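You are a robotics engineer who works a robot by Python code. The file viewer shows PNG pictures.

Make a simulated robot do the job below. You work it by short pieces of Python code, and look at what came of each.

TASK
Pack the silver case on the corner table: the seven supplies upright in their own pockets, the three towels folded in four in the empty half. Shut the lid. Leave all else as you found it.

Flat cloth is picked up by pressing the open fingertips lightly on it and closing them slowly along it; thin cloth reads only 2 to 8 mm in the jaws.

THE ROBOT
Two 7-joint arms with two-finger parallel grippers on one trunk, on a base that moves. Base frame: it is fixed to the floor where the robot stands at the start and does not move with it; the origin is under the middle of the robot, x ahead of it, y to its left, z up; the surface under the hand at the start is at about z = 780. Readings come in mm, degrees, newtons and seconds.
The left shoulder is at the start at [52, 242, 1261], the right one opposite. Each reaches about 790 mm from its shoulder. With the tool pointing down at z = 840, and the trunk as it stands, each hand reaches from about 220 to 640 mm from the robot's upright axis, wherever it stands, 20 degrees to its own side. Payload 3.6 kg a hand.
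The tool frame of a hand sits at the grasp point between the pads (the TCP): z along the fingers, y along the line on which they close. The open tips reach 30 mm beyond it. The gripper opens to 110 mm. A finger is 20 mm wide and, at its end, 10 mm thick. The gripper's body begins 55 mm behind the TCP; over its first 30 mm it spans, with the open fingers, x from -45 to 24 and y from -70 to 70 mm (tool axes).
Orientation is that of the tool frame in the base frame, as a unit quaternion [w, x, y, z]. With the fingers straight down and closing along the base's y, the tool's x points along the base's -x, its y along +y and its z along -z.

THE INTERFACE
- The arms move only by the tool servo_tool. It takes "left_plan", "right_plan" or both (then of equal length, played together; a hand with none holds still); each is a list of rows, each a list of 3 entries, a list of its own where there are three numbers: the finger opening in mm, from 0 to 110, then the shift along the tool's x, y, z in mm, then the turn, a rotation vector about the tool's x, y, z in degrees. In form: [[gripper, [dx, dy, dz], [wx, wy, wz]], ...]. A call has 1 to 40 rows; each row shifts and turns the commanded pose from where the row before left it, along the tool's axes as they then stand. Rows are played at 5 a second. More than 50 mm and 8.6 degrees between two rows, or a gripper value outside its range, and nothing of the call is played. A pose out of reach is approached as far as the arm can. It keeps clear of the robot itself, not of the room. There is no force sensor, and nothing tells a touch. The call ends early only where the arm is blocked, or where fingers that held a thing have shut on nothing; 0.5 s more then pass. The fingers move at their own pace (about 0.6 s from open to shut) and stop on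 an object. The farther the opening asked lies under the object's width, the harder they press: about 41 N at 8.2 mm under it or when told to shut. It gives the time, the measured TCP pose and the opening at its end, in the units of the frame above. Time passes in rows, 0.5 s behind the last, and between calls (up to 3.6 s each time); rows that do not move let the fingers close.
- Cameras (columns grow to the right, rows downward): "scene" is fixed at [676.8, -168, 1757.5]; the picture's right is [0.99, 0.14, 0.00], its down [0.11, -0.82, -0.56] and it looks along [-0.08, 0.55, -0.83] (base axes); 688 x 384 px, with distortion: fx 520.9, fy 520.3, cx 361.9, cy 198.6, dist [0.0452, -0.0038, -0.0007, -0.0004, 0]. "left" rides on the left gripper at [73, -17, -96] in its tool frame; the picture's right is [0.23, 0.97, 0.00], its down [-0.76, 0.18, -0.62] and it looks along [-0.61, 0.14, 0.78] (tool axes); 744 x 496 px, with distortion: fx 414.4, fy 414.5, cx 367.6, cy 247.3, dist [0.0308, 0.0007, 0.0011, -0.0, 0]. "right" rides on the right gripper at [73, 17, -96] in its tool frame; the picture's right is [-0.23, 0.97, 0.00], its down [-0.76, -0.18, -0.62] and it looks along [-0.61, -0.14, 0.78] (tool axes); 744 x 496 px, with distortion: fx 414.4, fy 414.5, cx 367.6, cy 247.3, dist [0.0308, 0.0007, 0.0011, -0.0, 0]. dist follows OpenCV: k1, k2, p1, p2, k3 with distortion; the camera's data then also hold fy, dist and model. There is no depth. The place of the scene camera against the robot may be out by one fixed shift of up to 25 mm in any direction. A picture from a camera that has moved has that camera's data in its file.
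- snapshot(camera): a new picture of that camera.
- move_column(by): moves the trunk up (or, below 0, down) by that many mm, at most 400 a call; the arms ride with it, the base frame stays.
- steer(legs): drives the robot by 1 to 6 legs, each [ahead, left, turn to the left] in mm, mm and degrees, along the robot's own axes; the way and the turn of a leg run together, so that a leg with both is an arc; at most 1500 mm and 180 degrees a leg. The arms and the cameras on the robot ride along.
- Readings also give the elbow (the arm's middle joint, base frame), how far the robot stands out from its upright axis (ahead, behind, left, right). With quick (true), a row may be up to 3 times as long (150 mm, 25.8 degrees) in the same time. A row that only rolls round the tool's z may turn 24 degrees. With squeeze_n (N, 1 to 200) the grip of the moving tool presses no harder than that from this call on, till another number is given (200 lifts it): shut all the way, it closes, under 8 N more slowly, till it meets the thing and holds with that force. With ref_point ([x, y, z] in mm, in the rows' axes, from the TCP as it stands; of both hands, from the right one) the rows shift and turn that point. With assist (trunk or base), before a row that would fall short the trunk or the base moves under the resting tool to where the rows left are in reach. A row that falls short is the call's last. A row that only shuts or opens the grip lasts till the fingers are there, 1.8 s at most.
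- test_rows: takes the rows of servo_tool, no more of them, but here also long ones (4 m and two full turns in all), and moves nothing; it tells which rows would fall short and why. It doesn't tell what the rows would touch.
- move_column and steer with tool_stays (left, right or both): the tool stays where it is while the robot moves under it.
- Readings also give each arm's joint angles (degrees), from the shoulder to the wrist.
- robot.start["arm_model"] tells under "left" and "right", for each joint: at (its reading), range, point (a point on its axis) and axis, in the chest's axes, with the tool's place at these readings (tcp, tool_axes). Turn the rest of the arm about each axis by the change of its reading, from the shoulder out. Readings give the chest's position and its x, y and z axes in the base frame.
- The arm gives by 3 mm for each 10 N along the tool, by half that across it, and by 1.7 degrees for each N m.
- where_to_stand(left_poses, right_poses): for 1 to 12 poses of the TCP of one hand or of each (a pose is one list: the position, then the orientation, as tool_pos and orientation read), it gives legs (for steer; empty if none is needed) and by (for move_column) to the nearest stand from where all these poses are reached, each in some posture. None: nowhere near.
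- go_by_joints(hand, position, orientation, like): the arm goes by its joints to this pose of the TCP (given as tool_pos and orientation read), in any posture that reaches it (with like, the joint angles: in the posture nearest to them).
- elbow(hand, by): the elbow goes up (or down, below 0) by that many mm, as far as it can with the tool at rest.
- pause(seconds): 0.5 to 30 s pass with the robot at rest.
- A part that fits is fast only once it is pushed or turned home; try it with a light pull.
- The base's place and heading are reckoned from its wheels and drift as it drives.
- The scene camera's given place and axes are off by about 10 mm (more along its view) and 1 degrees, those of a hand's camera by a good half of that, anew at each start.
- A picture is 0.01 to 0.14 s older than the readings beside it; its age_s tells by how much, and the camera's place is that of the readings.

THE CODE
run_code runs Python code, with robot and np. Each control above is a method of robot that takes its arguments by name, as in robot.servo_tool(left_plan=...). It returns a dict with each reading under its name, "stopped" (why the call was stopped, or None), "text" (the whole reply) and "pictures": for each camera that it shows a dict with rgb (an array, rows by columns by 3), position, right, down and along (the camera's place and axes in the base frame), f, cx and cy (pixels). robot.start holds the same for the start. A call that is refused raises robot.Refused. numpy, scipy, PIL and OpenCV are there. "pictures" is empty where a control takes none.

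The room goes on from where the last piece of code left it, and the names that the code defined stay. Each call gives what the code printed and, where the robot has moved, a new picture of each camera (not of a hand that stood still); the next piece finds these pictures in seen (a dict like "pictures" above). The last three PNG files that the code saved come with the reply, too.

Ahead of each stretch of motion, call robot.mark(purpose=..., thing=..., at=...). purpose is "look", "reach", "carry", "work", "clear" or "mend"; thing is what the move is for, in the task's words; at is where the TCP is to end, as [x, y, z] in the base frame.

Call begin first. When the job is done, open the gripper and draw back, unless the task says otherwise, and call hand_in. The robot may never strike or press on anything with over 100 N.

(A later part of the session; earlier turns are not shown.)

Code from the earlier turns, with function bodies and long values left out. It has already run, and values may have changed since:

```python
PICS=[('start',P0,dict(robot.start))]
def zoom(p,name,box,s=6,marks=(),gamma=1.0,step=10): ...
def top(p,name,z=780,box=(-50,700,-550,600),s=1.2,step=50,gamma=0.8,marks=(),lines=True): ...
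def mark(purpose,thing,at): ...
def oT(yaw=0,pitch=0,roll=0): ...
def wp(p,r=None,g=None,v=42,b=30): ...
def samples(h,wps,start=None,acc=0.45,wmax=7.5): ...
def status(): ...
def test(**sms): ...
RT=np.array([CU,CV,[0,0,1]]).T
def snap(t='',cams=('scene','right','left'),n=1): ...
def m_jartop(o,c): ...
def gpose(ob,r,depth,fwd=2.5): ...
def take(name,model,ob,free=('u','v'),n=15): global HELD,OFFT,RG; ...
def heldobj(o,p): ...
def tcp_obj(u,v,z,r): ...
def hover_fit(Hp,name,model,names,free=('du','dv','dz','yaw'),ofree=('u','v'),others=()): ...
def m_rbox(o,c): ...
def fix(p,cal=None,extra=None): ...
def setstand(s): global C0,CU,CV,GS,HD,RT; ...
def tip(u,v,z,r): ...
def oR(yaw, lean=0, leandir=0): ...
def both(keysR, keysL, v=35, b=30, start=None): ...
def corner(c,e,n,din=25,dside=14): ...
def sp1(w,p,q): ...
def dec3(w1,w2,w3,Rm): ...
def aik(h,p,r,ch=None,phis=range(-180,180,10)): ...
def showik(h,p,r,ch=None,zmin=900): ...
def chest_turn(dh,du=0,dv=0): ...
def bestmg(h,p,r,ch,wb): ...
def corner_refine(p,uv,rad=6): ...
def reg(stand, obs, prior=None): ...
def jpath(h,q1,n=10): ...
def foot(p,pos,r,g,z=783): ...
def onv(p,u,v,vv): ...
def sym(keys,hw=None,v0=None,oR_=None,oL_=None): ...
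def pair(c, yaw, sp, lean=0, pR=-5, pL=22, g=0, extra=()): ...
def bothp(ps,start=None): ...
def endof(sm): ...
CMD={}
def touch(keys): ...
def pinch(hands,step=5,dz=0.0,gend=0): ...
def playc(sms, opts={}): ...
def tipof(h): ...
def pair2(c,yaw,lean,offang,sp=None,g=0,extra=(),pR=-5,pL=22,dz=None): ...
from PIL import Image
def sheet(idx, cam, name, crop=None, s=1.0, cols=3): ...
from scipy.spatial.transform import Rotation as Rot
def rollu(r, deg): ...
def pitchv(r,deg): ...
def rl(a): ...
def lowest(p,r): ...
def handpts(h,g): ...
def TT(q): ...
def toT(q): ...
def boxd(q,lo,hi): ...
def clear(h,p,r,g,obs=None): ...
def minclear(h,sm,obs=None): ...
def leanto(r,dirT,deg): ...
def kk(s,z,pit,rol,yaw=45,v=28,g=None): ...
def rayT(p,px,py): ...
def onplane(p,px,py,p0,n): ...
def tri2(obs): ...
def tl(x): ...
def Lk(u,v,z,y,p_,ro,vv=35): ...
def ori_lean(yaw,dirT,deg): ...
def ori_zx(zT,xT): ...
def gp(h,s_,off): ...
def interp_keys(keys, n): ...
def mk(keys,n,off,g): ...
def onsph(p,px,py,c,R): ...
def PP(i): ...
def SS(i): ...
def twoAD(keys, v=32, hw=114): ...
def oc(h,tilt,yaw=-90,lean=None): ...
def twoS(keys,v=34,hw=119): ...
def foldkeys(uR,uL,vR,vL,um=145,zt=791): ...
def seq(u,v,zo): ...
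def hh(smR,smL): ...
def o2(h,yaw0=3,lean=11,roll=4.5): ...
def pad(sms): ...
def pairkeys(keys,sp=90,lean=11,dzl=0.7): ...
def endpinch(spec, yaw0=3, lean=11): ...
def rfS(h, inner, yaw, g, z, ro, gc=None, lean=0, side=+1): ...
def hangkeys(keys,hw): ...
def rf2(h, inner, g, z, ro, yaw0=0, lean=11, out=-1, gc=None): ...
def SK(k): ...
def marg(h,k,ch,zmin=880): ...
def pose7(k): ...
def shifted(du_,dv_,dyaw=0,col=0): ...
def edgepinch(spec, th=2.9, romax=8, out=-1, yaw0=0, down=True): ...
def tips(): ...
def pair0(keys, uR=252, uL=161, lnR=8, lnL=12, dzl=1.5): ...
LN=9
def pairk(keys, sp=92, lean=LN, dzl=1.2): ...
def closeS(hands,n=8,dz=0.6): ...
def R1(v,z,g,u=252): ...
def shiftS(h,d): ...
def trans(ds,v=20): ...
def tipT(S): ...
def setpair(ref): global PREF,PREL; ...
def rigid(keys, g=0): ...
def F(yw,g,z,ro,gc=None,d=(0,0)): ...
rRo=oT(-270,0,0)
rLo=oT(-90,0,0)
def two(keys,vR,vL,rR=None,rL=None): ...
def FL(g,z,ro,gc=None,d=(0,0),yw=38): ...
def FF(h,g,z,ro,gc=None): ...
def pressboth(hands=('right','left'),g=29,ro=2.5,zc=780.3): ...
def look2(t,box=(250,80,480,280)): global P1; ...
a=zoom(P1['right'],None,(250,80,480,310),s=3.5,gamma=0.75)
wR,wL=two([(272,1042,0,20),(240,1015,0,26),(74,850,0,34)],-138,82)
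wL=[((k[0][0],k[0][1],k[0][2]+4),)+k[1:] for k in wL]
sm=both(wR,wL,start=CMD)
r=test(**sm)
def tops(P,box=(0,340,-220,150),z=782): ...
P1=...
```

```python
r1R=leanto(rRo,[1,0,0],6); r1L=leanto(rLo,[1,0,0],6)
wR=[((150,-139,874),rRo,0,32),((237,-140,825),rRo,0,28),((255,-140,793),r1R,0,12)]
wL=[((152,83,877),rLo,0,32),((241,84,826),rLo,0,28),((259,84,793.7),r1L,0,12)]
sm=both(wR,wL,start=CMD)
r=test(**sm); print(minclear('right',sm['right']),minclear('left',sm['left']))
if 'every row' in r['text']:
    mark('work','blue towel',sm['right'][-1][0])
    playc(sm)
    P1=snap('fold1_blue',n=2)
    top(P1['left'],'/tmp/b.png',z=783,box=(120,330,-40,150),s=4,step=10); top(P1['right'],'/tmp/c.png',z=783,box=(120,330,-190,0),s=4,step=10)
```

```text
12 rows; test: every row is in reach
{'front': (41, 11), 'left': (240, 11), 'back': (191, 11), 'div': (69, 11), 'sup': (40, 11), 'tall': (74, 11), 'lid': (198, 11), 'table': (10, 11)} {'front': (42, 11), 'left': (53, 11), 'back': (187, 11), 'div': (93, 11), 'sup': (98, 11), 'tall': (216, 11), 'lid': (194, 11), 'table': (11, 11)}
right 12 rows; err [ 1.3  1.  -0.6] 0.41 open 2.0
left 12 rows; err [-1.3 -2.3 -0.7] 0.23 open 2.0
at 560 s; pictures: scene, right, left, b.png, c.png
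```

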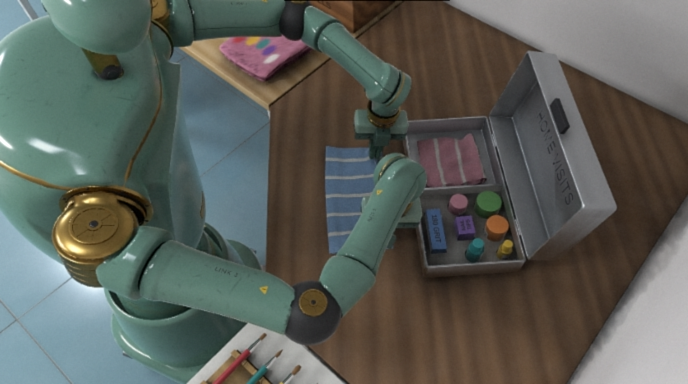

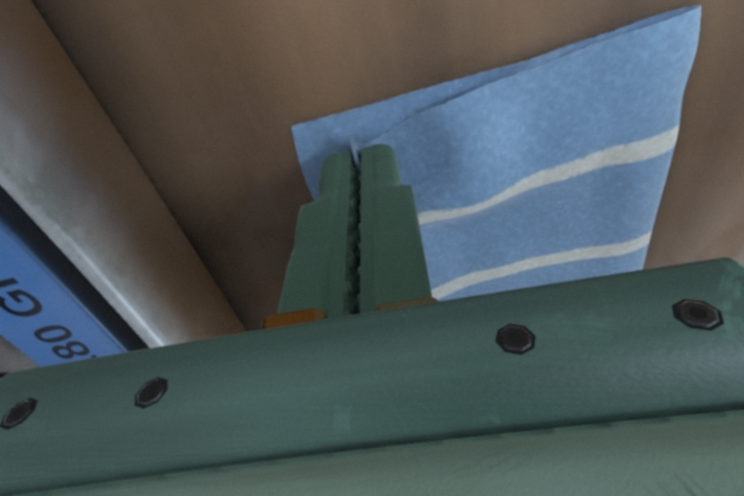

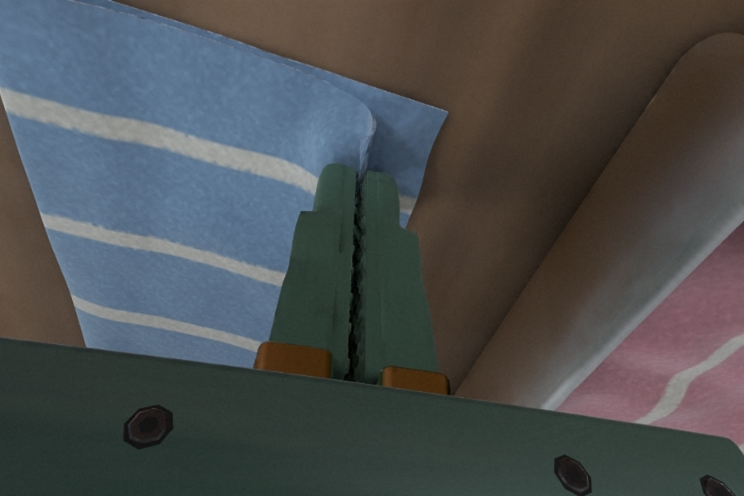

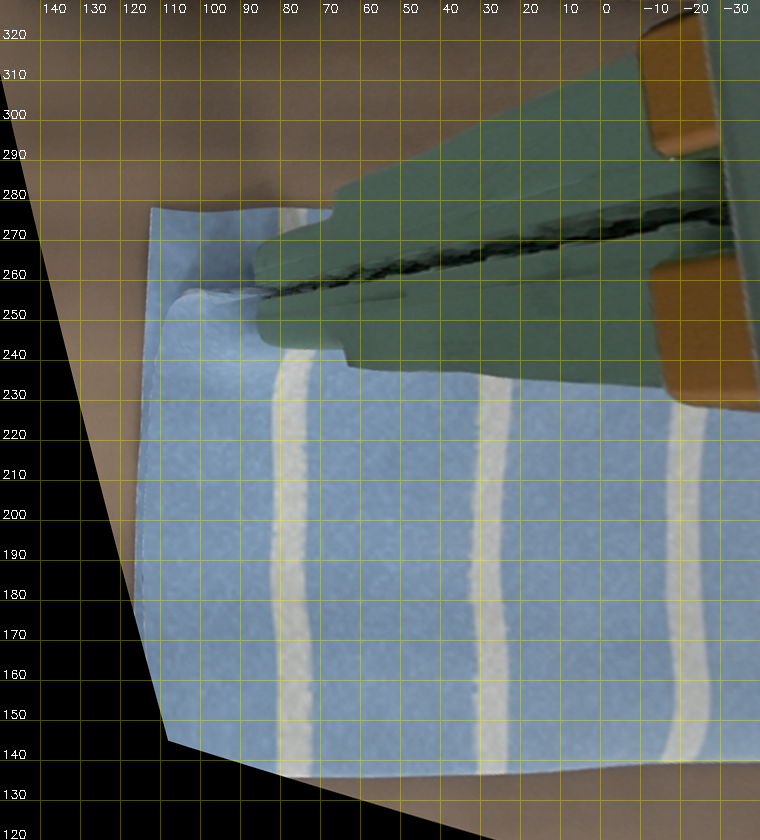

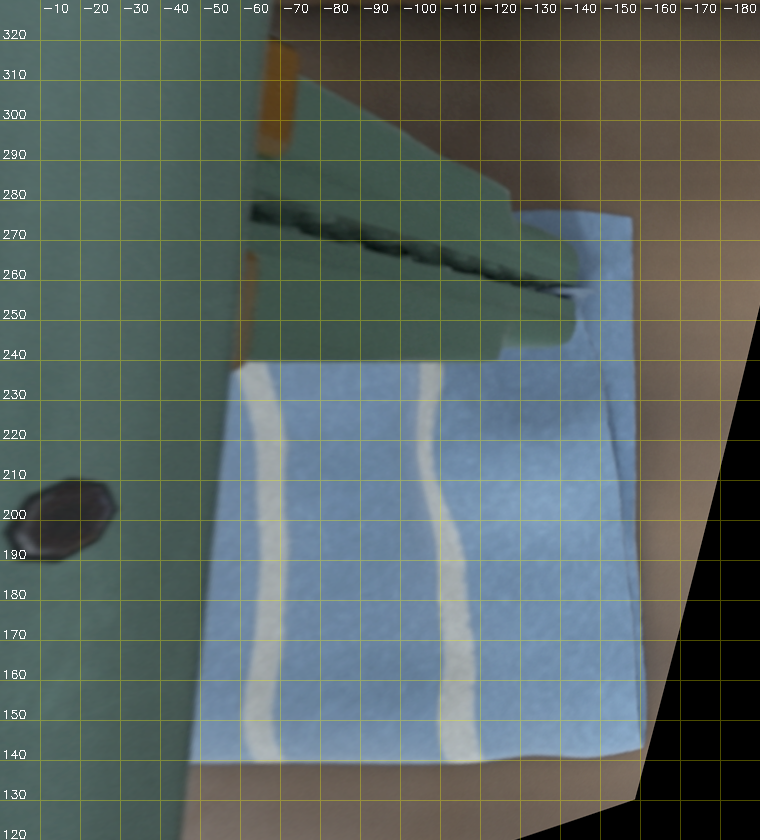

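```python
def release_to_mid(pR,pL,vm,uR,uL,thing):
    global P1
    rel=both([((pR[0],pR[1],789.5),r1R,0,8,0),((pR[0]+10,pR[1],792),r1R,26,6,0)],[((pL[0],pL[1],790.5),r1L,0,8,0),((pL[0]+10,pL[1],793),r1L,26,6,0)],start=CMD)
    st={h:rel[h][-1] for h in rel}
    rPR=oT(-180,LN,0); rPL=oT(0,LN,0)
    sR=samples('right',[wp(tip(pR[0]+10,pR[1],835,rRo),rRo,30,v=20,b=15),wp(tip(uR+2,vm-65,838,oT(-200,7,0)),oT(-200,7,0),40,v=30,b=20),wp(tip(uR,vm,818,rPR),rPR,42,v=22)],start=st['right'])
    sL=samples('left',[wp(tip(pL[0]+6,pL[1],835,rLo),rLo,30,v=20,b=20),wp(tip(uL+9,vm+93,842,oT(-25,8,0)),oT(-25,8,0),40,v=30,b=30),wp(tip(uL,vm,819,rPL),rPL,42,v=25)],start=st['left'])
    sm=pad({'right':rel['right']+sR,'left':rel['left']+sL})
    r=test(**sm); print(min(hh(sm['right'],sm['left']))); print(minclear('right',sm['right']),minclear('left',sm['left']))
    if 'every row' in r['text'] and min(hh(sm['right'],sm['left']))>18:
        mark('reach',thing,sm['right'][-1][0])
        playc(sm); tips()
        P1=snap('pre_mid',n=2)
        top(P1['left'],'/tmp/b.png',z=784,box=(120,310,-180,130),s=3,step=20); top(P1['right'],'/tmp/c.png',z=783,box=(120,310,-180,130),s=3,step=20)
release_to_mid((255,-143),(260,85),-23,264,156,'blue towel')
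```

```text
20 rows; test: every row is in reach
46
{'front': (26, 2), 'left': (120, 19), 'back': (164, 19), 'div': (47, 15), 'sup': (31, 2), 'tall': (64, 2), 'lid': (166, 19), 'table': (7, 0)} {'front': (21, 2), 'left': (49, 2), 'back': (176, 2), 'div': (93, 0), 'sup': (98, 0), 'tall': (213, 2), 'lid': (183, 2), 'table': (8, 0)}
right 20 rows; err [ 0.6  0.2 -0.3] 0.18 open 41.0
left 20 rows; err [-0.4 -0.6 -0.9] 0.3 open 40.6
{'right': ([264.6, -22.7, 817.7], 41.0), 'left': ([155.5, -23.5, 818.1], 40.6)}
at 565 s; pictures: scene, right, left, b.png, c.png
```

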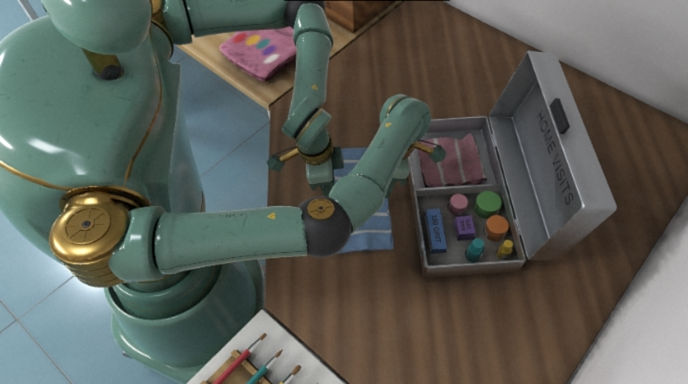

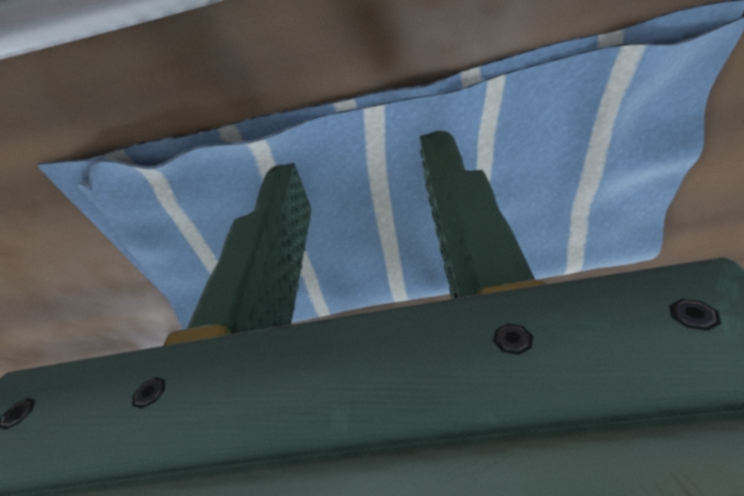

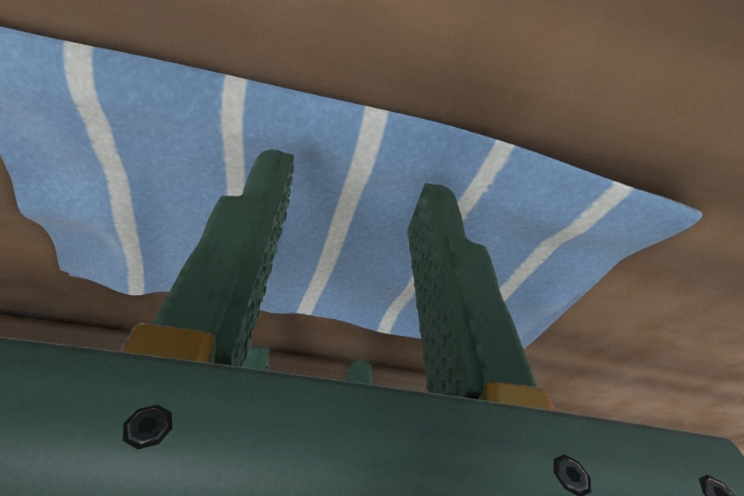

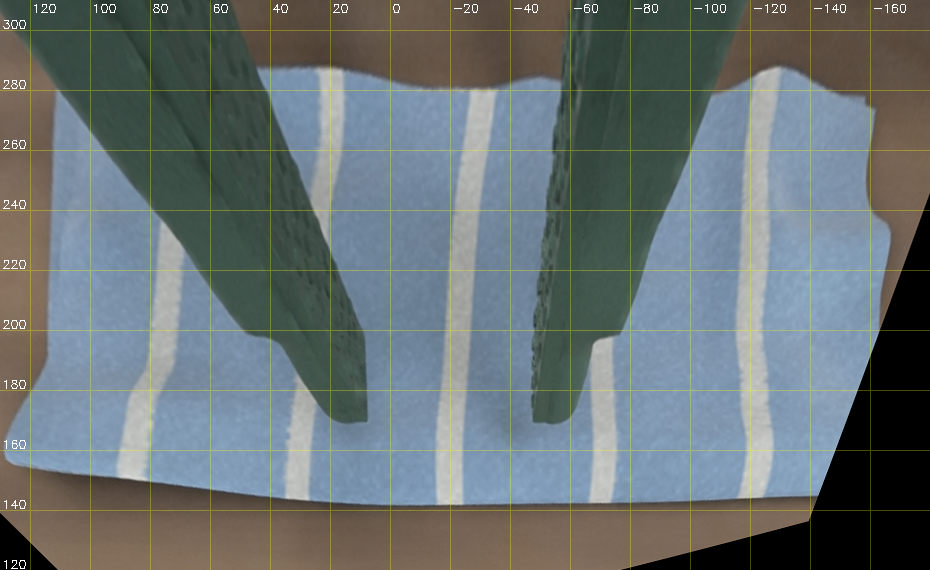

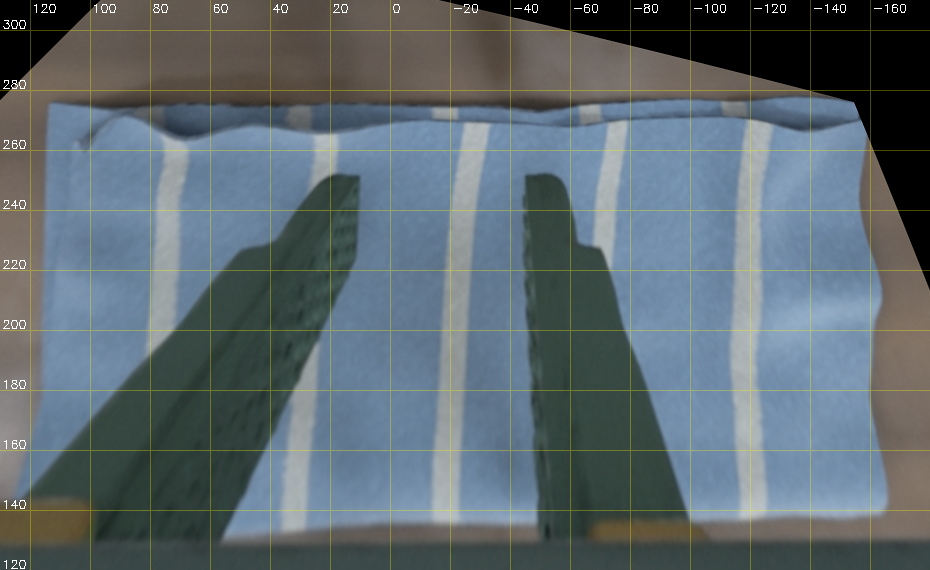

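```python
tips()
rPR=oT(-180,17,0); rPL=oT(0,LN,0)
sm=both([((264.3,-27.5,796),rPR,46,15,0),((264.3,-27.5,782.7),rPR,46,4)],[((156,-24,797),rPL,42,15,0),((156,-24,784.0),rPL,42,4)],start=CMD)
r=test(**sm); print(minclear('right',sm['right']))
if 'every row' in r['text']:
    playc(sm); tips(); look2('press_mid_blue',box=(240,90,490,260))
```

```text
{'right': ([264.6, -22.7, 817.7], 41.0), 'left': ([155.5, -23.5, 818.1], 40.6)}
7 rows; test: every row is in reach
{'front': (32, 6), 'left': (104, 6), 'back': (133, 6), 'div': (38, 6), 'sup': (33, 6), 'tall': (98, 6), 'lid': (138, 6), 'table': (-2, 6)}
right 7 rows; err [0.3 1.1 2.7] 0.29 open 44.1
left 7 rows; err [-0.8 -0.3  1.5] 0.31 open 40.6
{'right': ([264.6, -26.3, 785.4], 44.1), 'left': ([155.2, -24.2, 785.5], 40.6)}
at 566 s; pictures: scene, right, left, a.png
```

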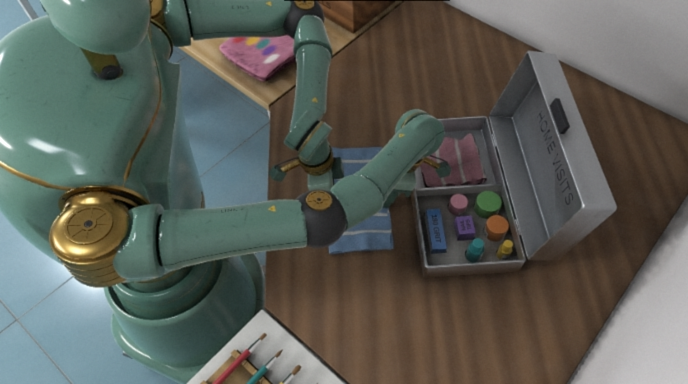

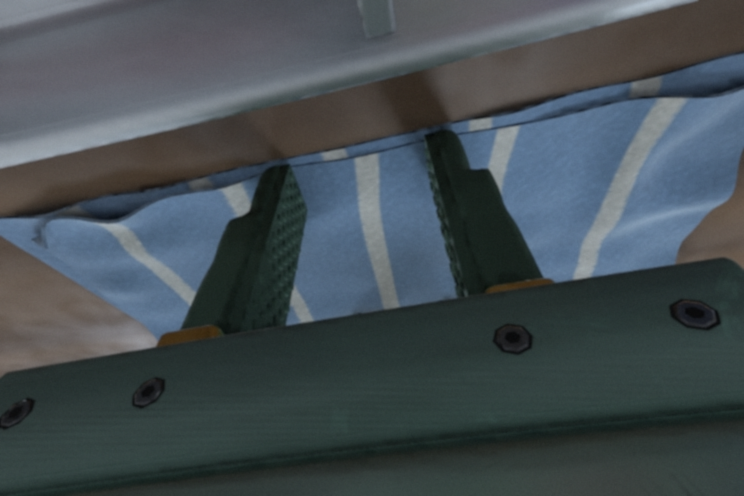

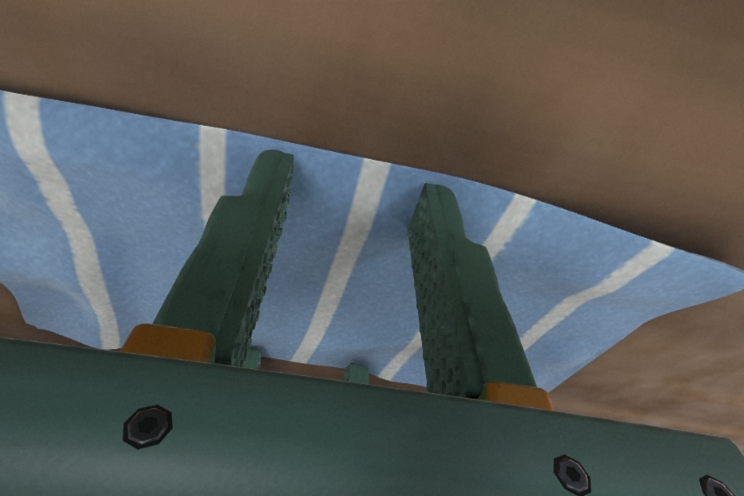

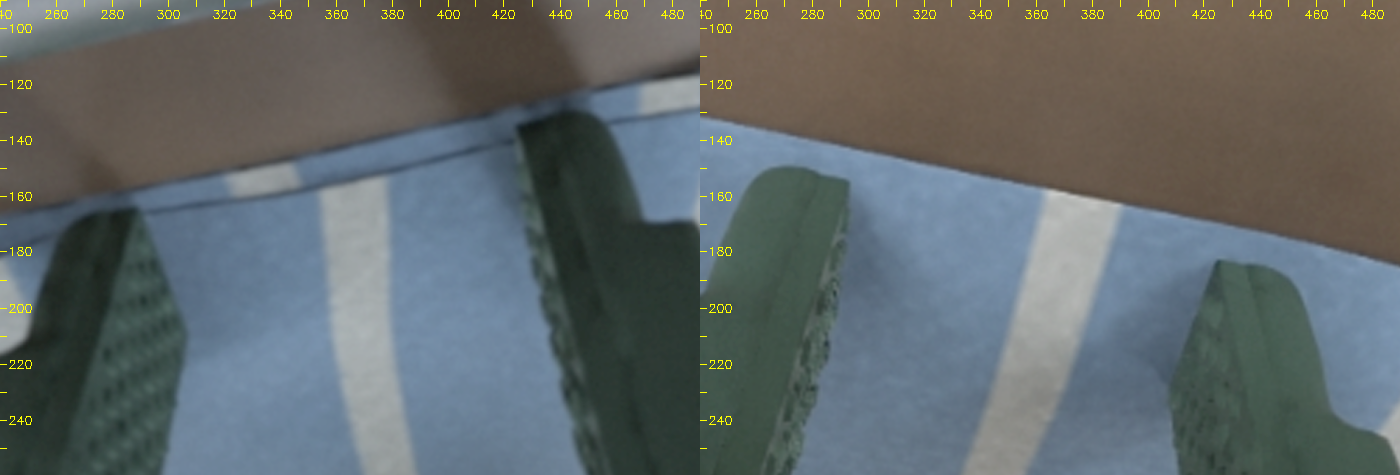

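```python
mark('work','blue towel',CMD['right'][0])
playc({'right':[(CMD['right'][0],CMD['right'][1],g) for g in (41,37,33,29,25,21)],'left':[(CMD['left'][0],CMD['left'][1],g) for g in (38,34,30,26,22,19)]}); tips(); look2('half_mid_blue',box=(240,90,490,260))
```

```text
right 6 rows; err [0.4 1.6 2.7] 0.42 open 20.3
left 6 rows; err [-0.7 -0.1  1.5] 0.52 open 18.3
{'right': ([264.8, -25.8, 785.4], 20.3), 'left': ([155.1, -23.9, 785.4], 18.3)}
at 574 s; pictures: scene, right, left, a.png
```

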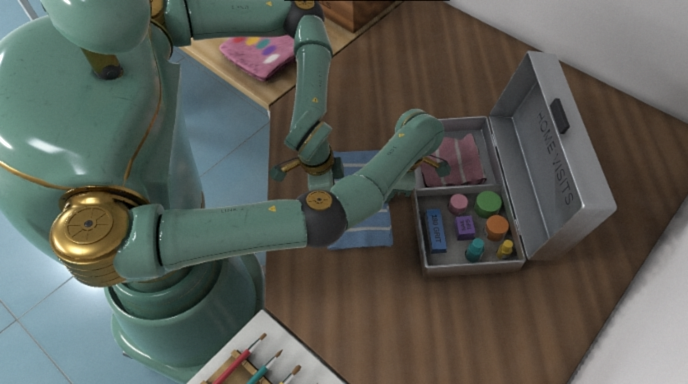

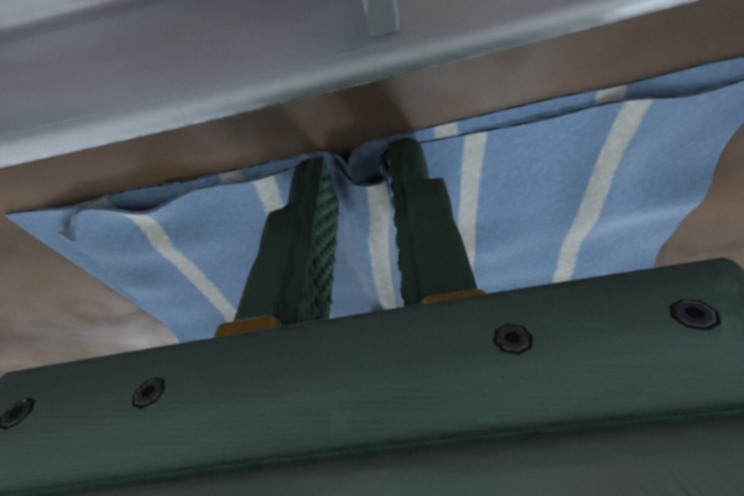

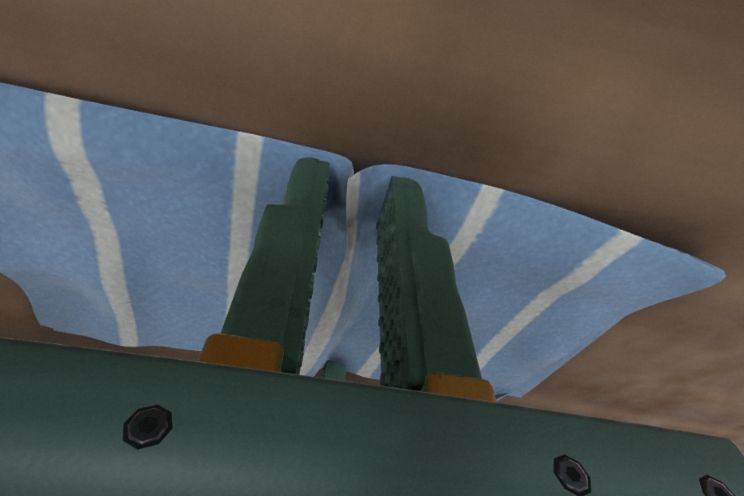

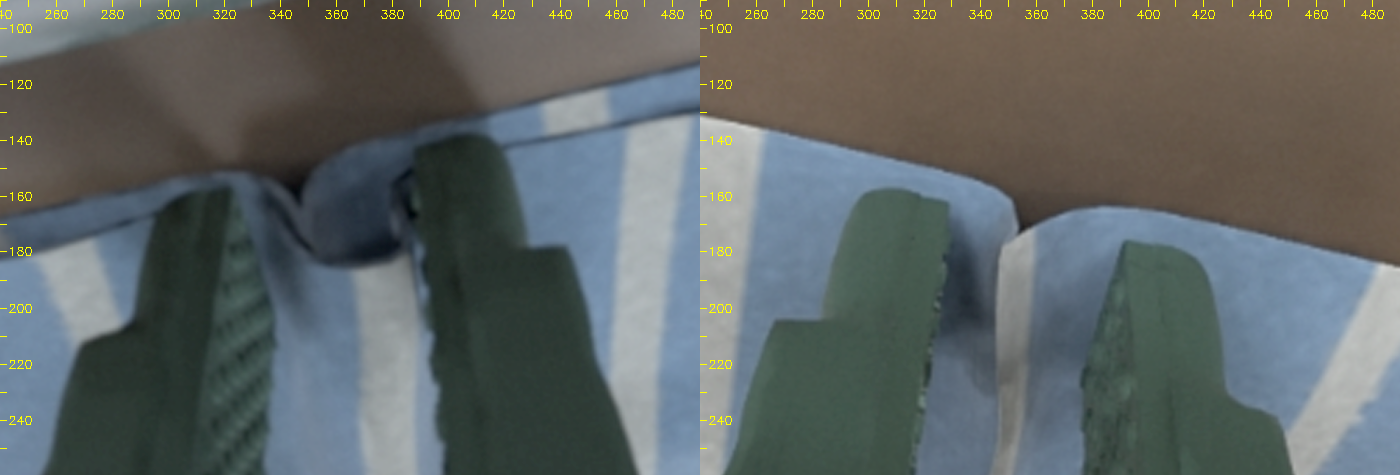

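```python
import inspect
status(); tips()
```

```text
right [273.5 -25.9 814.1] yaw/pitch/roll [-179.8   16.7   -0.3] open 20.3 q [  97.   -1.  -99.   50. -111.  108.   17.] elb [ 136. -237. 1051.]
left [150.6 -24.1 815.1] yaw/pitch/roll [0.  8.7 0.4] open 18.3 q [  95.   14.  -98.  109.  102. -102.  127.] elb [ 116.  261. 1042.]
chest [-199.1  -40.1 1096.4] t 573.6
{'right': ([264.8, -25.8, 785.4], 20.3), 'left': ([155.1, -23.9, 785.4], 18.3)}
at 574 s; pictures: none, as the robot has not moved
```

```python
look2('blue_mid_ctx',box=(230,60,500,300))
P1=snap('blue_mid_ctx2',cams=('scene',),n=2)
zoom(P1['scene'],'/tmp/b.png',(120,60,520,330),s=3)
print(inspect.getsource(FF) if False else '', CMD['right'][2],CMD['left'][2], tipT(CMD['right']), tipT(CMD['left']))
```

```text
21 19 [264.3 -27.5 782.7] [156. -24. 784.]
at 574 s; pictures: a.png, b.png
```

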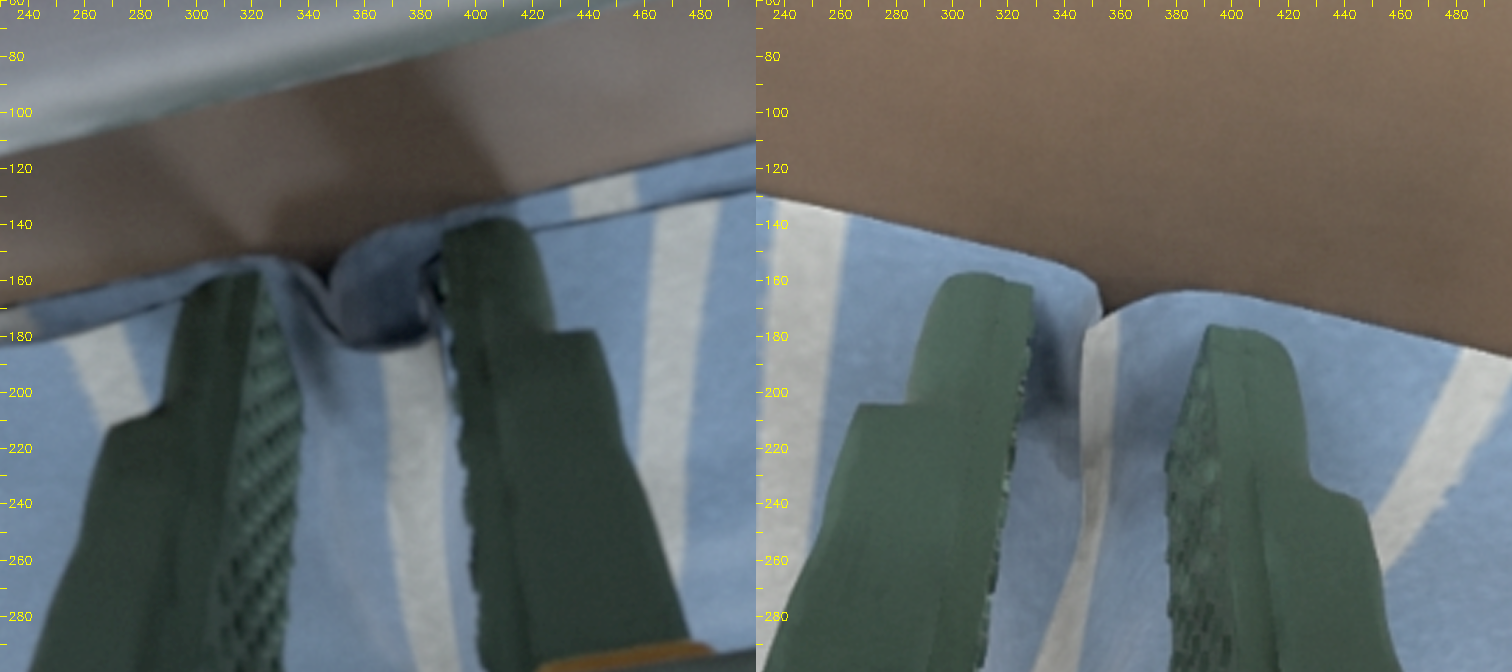

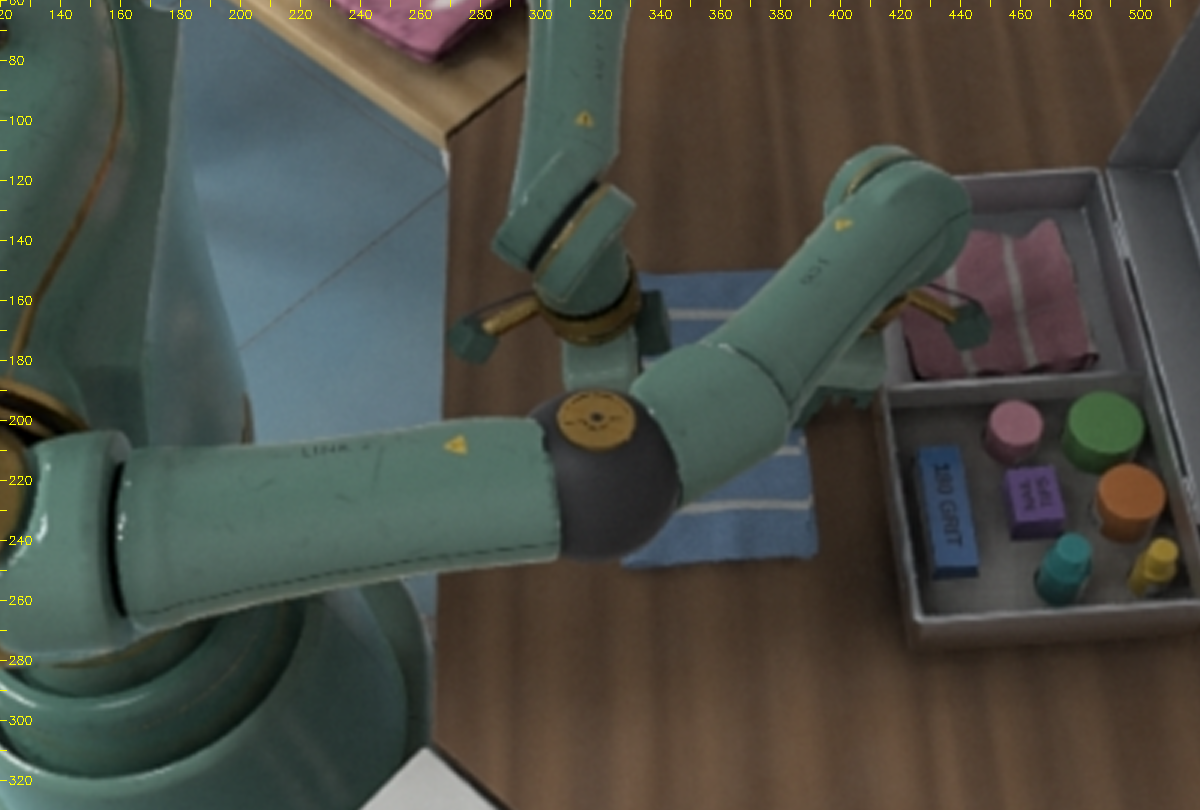

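```python
mark('reach','blue towel',CMD['right'][0])
r=playc({h:[(CMD[h][0]+np.array([0,0,dz]),CMD[h][1],g) for g,dz in ((14,0),(10,.2),(5,.4),(0,.6),(0,.8),(0,.8))] for h in('right','left')})
tips()
look2('blue_mid_shut',box=(230,60,500,300))
```

```text
right 6 rows; err [0.4 1.3 1.9] 0.36 open 8.6
left 6 rows; err [-1.   0.1  0.7] 0.05 open 5.5
{'right': ([264.6, -26.1, 785.4], 8.6), 'left': ([155.0, -23.8, 785.5], 5.5)}
at 580 s; pictures: scene, right, left, a.png
```

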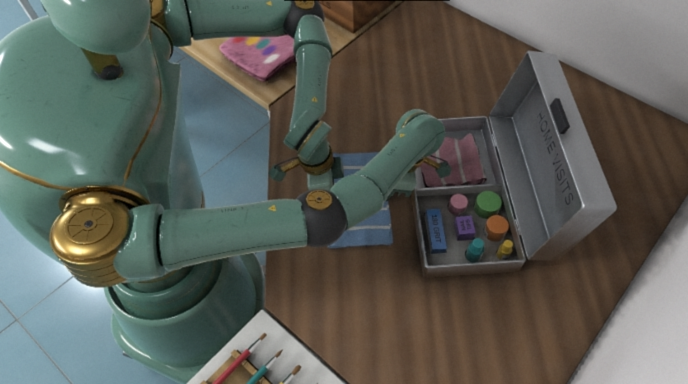

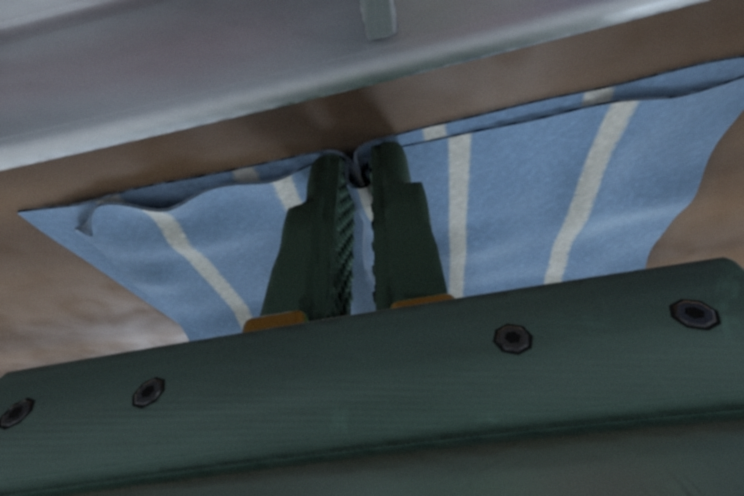

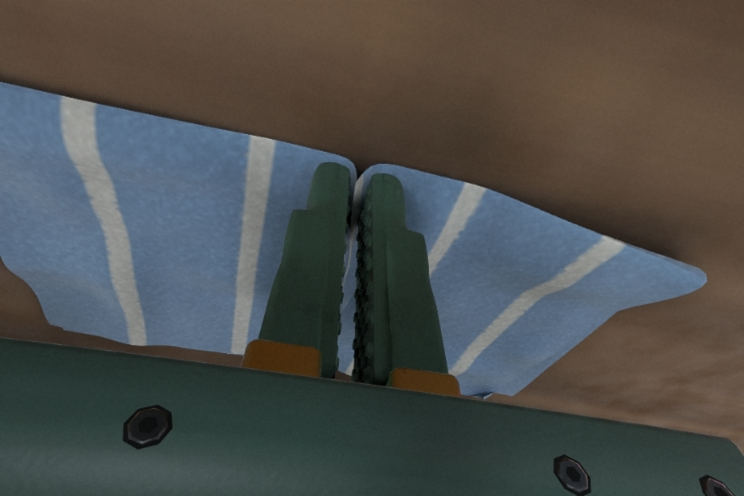

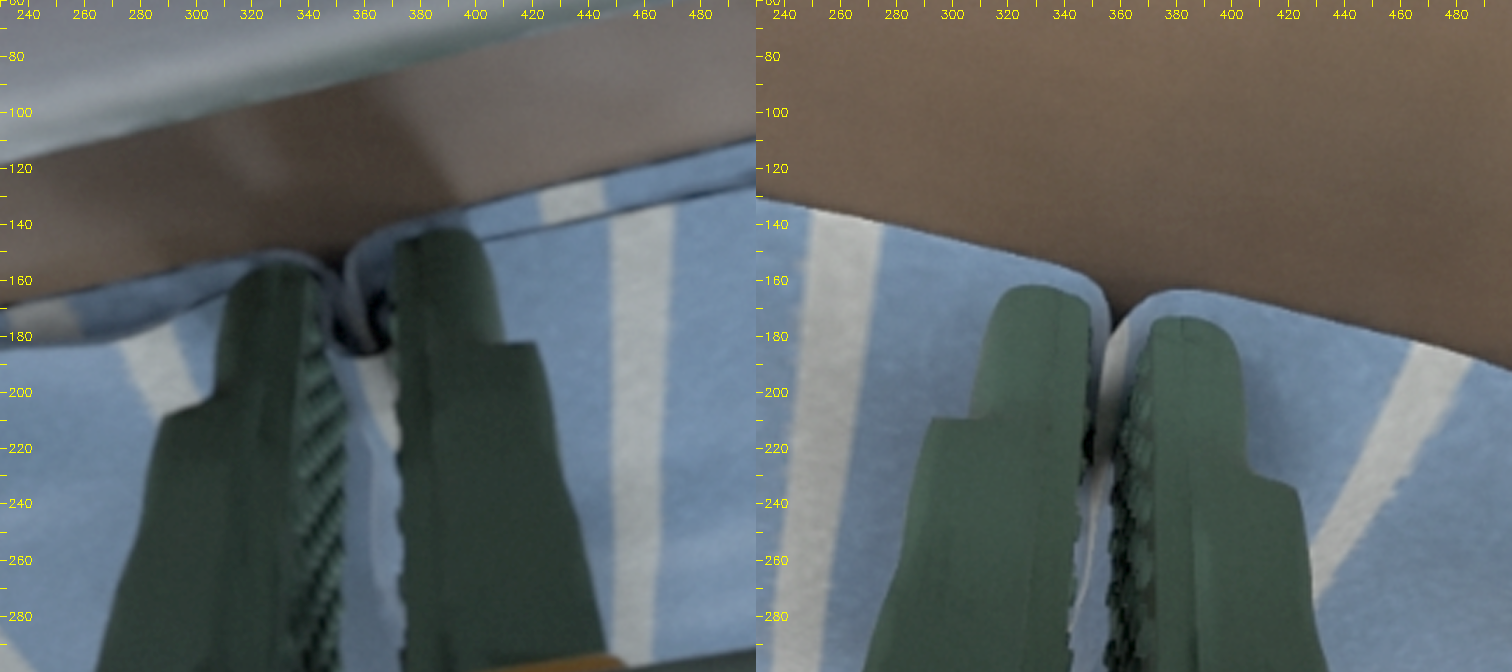

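```python
r=robot.snapshot(camera='right'); print({k:v for k,v in r.items() if 'open' in k}); print(r['text'][:1500])
P1=snap('blue_mid_shut2',cams=('right','left'),n=4)
a=zoom(P1['right'],None,(310,125,410,225),s=7,gamma=0.55); b=zoom(P1['left'],None,(310,140,410,240),s=7,gamma=0.55); Image.fromarray(np.hstack([a,b])).save('/tmp/a.png')
print([ (t, s.get('right_opening'), s.get('left_opening')) for t,_,s in PICS[-70:]])
```

```text
{}
taken
[('press_top', 32.4, 31.6), ('slide_top', 32.8, 31.6), ('farpinch1', 32.8, 22.6), ('farpinch2', 32.8, 11.3), ('farpinch3', 32.8, 2.0), ('peel', 32.8, 2.0), ('peel2', 32.4, 2.0), ('nearpinch1', 11.3, 2.0), ('nearpinch2', 11.3, 2.0), ('nearpinch3', 2.0, 2.0), ('hang_top', 2.0, 2.0), ('laid4', 2.0, 2.0), ('fold1_b', 2.0, 2.0), ('pre_end2', 29.2, 28.9), ('touch_end2', 29.2, 28.5), ('pinch_fail', 2.0, 8.6), ('pre_mid', 39.8, 39.8), ('mid_pinch', 2.3, 2.3), ('mid_lift', 2.3, 2.3), ('mid_open', 84.6, 2.3), ('mid_gather', 17.6, 2.3), ('mid_shut', 10.1, 2.3), ('mid_hang', 10.1, 2.3), ('over_case', 9.8, 2.3), ('relaid', 9.8, 2.3), ('preA', 32.8, 39.8), ('pressA', 32.8, 26.9), ('sweepA', 32.8, 10.9), ('liftA', 32.8, 2.0), ('pressB', 29.6, 2.0), ('sweepB', 11.3, 2.0), ('hang_AB', 2.0, 2.0), ('laid5', 2.0, 2.0), ('laid5s', 2.0, 2.0), ('fold1_c', 2.0, 2.0), ('pre_mid2', 42.9, 41.0), ('mid2_half', 18.3, 17.6), ('mid2_shut', 2.3, 2.0), ('mid2_hang', 2.3, 2.0), ('comb1', 2.3, 2.0), ('comb2', 2.3, 2.0), ('pink_in', 28.5, 27.3), ('blue_look', 28.5, 30.4), ('press_bl1', 28.5, 30.4), ('sweep_bl1', 28.5, 11.3), ('blue_hang', 28.5, 2.0), ('blue_laid1', 28.5, 2.0), ('blue_laid2', 28.5, 29.2), ('press_blue', 28.5, 29.2), ('sweep_blue', 11.3, 12.5), ('scoop_blue', 2.3, 11.7), ('shut_blue', 2.3, 2.0), ('blue_s', 2.3, 2.0), ('hang_blue', 2.3, 2.0), ('hang_blue',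 2.3, 2.0), ('blue_laid3', 29.6, 2.0), ('press_b3', 29.6, 2.0), ('sweep_b3', 12.5, 2.0), ('peel_b3', 26.9, 2.0), ('shut_b3', 2.0, 2.0), ('hang_blue2', 2.0, 2.0), ('laid_blue', 2.0, 2.0), ('fold1_blue', 2.0, 2.0), ('pre_mid', 41.0, 40.6), ('press_mid_blue', 44.1, 40.6), ('half_mid_blue', 20.3, 18.3), ('blue_mid_ctx', 20.3, 18.3), ('blue_mid_ctx2', 20.3, 18.3), ('blue_mid_shut', 8.6, 5.5), ('blue_mid_shut2', 8.6, 5.5)]
at 580 s; pictures: a.png
```

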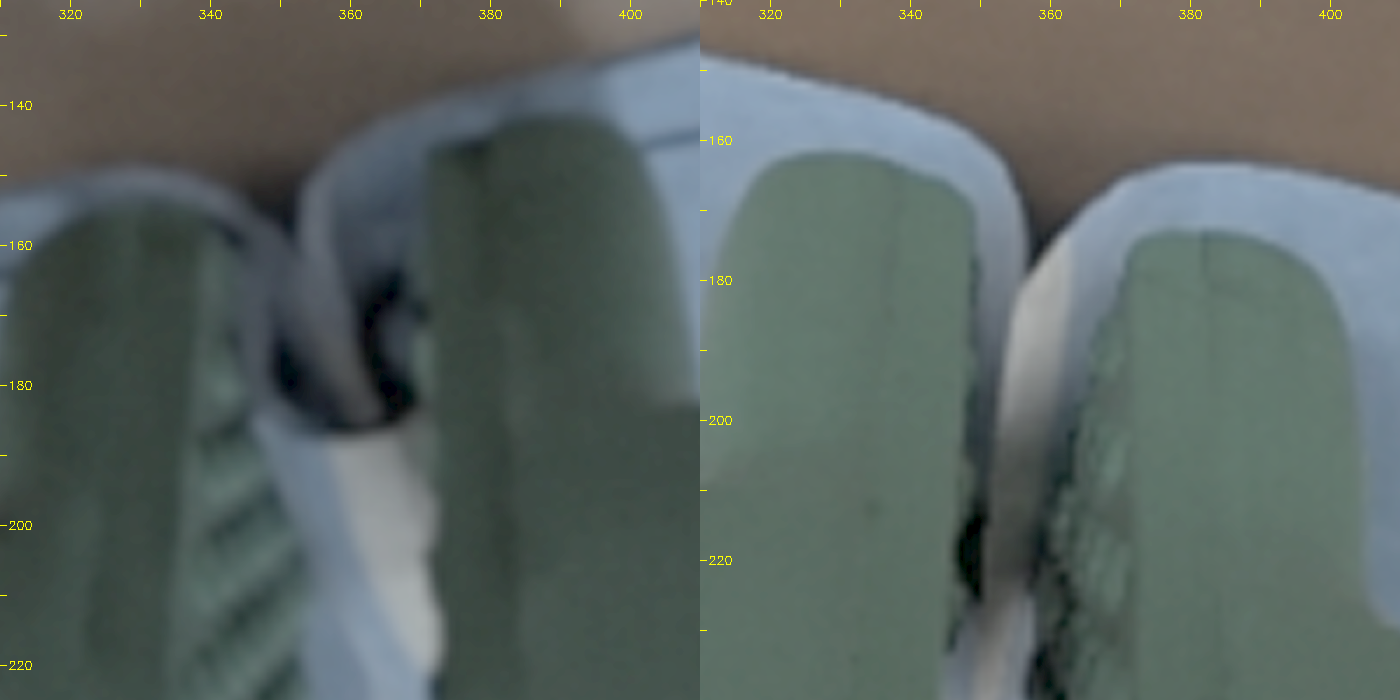

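```python
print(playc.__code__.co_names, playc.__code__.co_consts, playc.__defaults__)
p0,r0,_=CMD['right']
uw=RT@np.array([1.,0,0])
def rollabout(p0,r0,deg,g,piv_y,dz=0):
    pv=p0+r0.apply([10,piv_y,30]); Rw=Rot.from_rotvec(uw*np.radians(deg))
    return (pv+Rw.apply(p0-pv)+np.array([0,0,dz]),Rw*r0,g)
for d in(20,-20):
    s=rollabout(p0,r0,d,13,12); print(d,'hand top lean (v comp):',np.round(RT.T@(-s[1].apply([0,0,1])),2), 'tool y in T',np.round(RT.T@r0.apply([0,1,0]),2))
smR=[rollabout(p0,r0,d,13,12) for d in(0,0,6,13,20)]
print(minclear('right',smR), hh(smR,[CMD['left']]))
print([np.round(tipT(s),1) for s in smR])
print(test(right=smR)['text'][:400])
```

```text
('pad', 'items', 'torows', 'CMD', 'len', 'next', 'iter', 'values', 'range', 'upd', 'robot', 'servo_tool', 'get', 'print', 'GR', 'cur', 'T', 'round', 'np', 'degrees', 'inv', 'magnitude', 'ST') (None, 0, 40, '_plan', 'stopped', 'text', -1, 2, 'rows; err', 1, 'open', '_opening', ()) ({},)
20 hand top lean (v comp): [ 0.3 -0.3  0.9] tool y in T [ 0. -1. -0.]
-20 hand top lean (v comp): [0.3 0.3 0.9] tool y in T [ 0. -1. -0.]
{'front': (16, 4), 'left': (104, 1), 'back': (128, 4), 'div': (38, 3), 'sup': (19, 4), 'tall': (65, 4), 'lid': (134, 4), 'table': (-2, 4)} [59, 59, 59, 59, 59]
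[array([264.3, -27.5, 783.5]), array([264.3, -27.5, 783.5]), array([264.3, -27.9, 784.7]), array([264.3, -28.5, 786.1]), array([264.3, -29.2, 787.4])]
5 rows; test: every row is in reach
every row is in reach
at 580 s; pictures: scene
```

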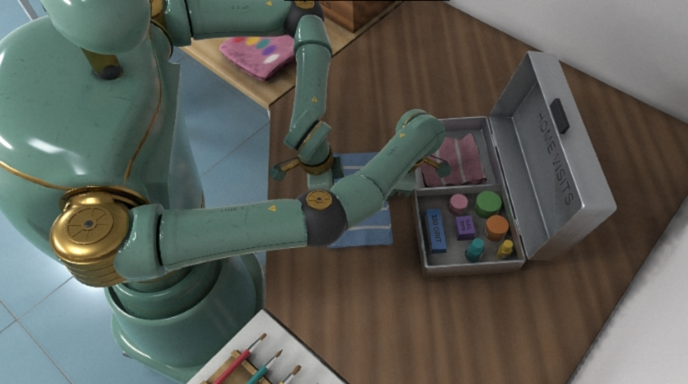

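```python
mark('mend','blue towel',CMD['right'][0])
PR0=(p0,r0)
smR=[rollabout(p0,r0,d,13,12,dz=0.3) for d in(0,2,7,13,18)]
r=playc({'right':smR})
tips()
P1=snap('blue_mid_roll',cams=('right',),n=3)
zoom(P1['right'],'/tmp/a.png',(290,110,430,240),s=7,gamma=0.55);
```

```text
right 5 rows; err [0.3 0.3 2.9] 0.45 open 12.9
{'right': ([264.8, -28.7, 790.3], 12.9), 'left': ([155.0, -23.9, 785.5], 5.5)}
at 582 s; pictures: scene, right, a.png
```

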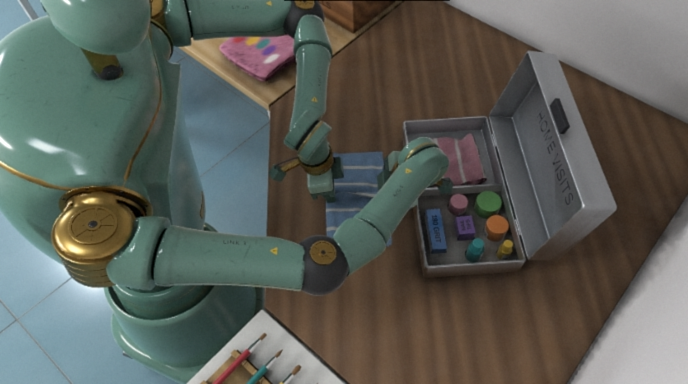

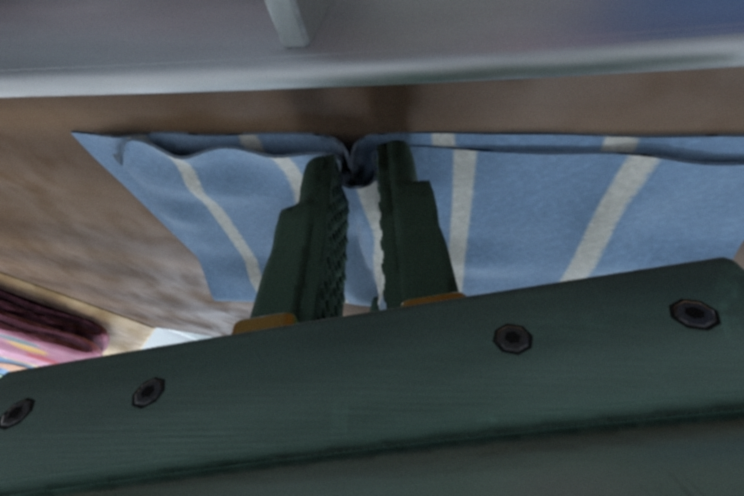

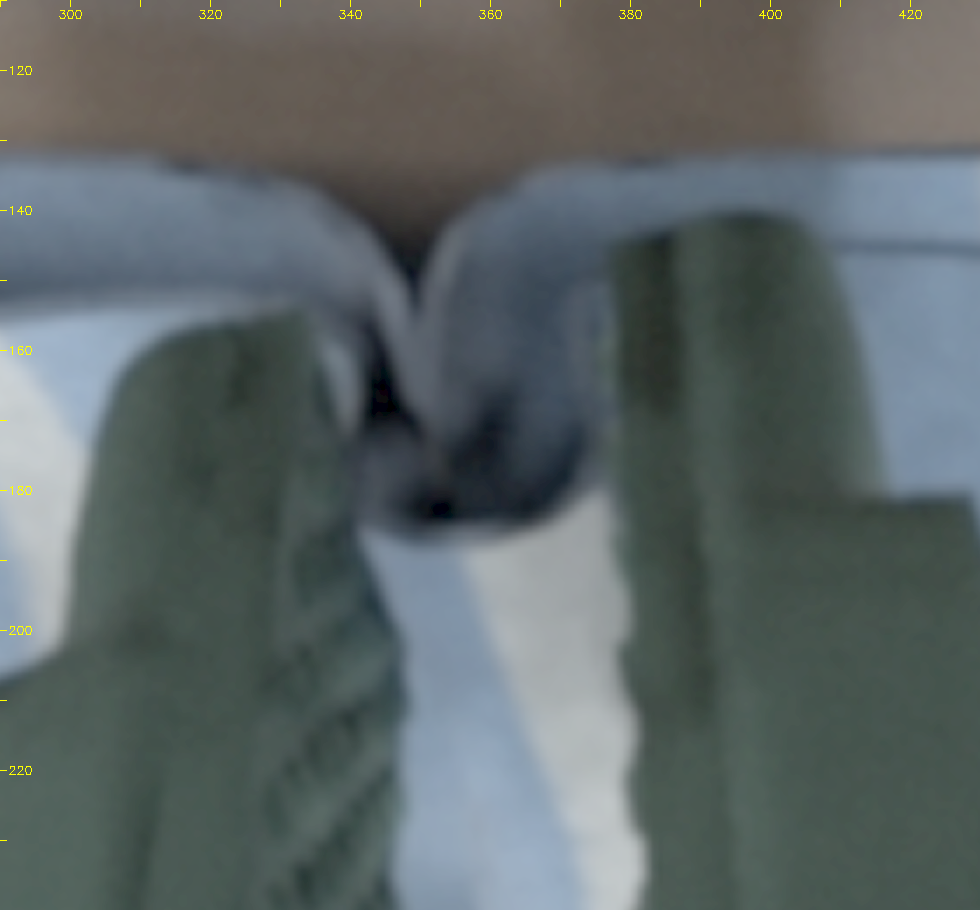

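```python
smR=[rollabout(p0,r0,d,g,12,dz=dz) for d,g,dz in((12,13,0),(5,13,-0.4),(0,13,-0.8),(0,19,-0.8),(0,26,-0.8),(0,33,-0.8),(0,39,-0.8),(0,43,-0.8))]
r=playc({'right':smR})
tips()
P1=snap('blue_mid_reopen',cams=('right',),n=3)
zoom(P1['right'],'/tmp/a.png',(230,90,490,250),s=5,gamma=0.6);
```

```text
right 8 rows; err [0.3 0.6 2.5] 0.52 open 43.3
{'right': ([264.7, -26.8, 785.2], 43.3), 'left': ([155.0, -24.0, 785.5], 5.5)}
at 584 s; pictures: scene, right, a.png
```

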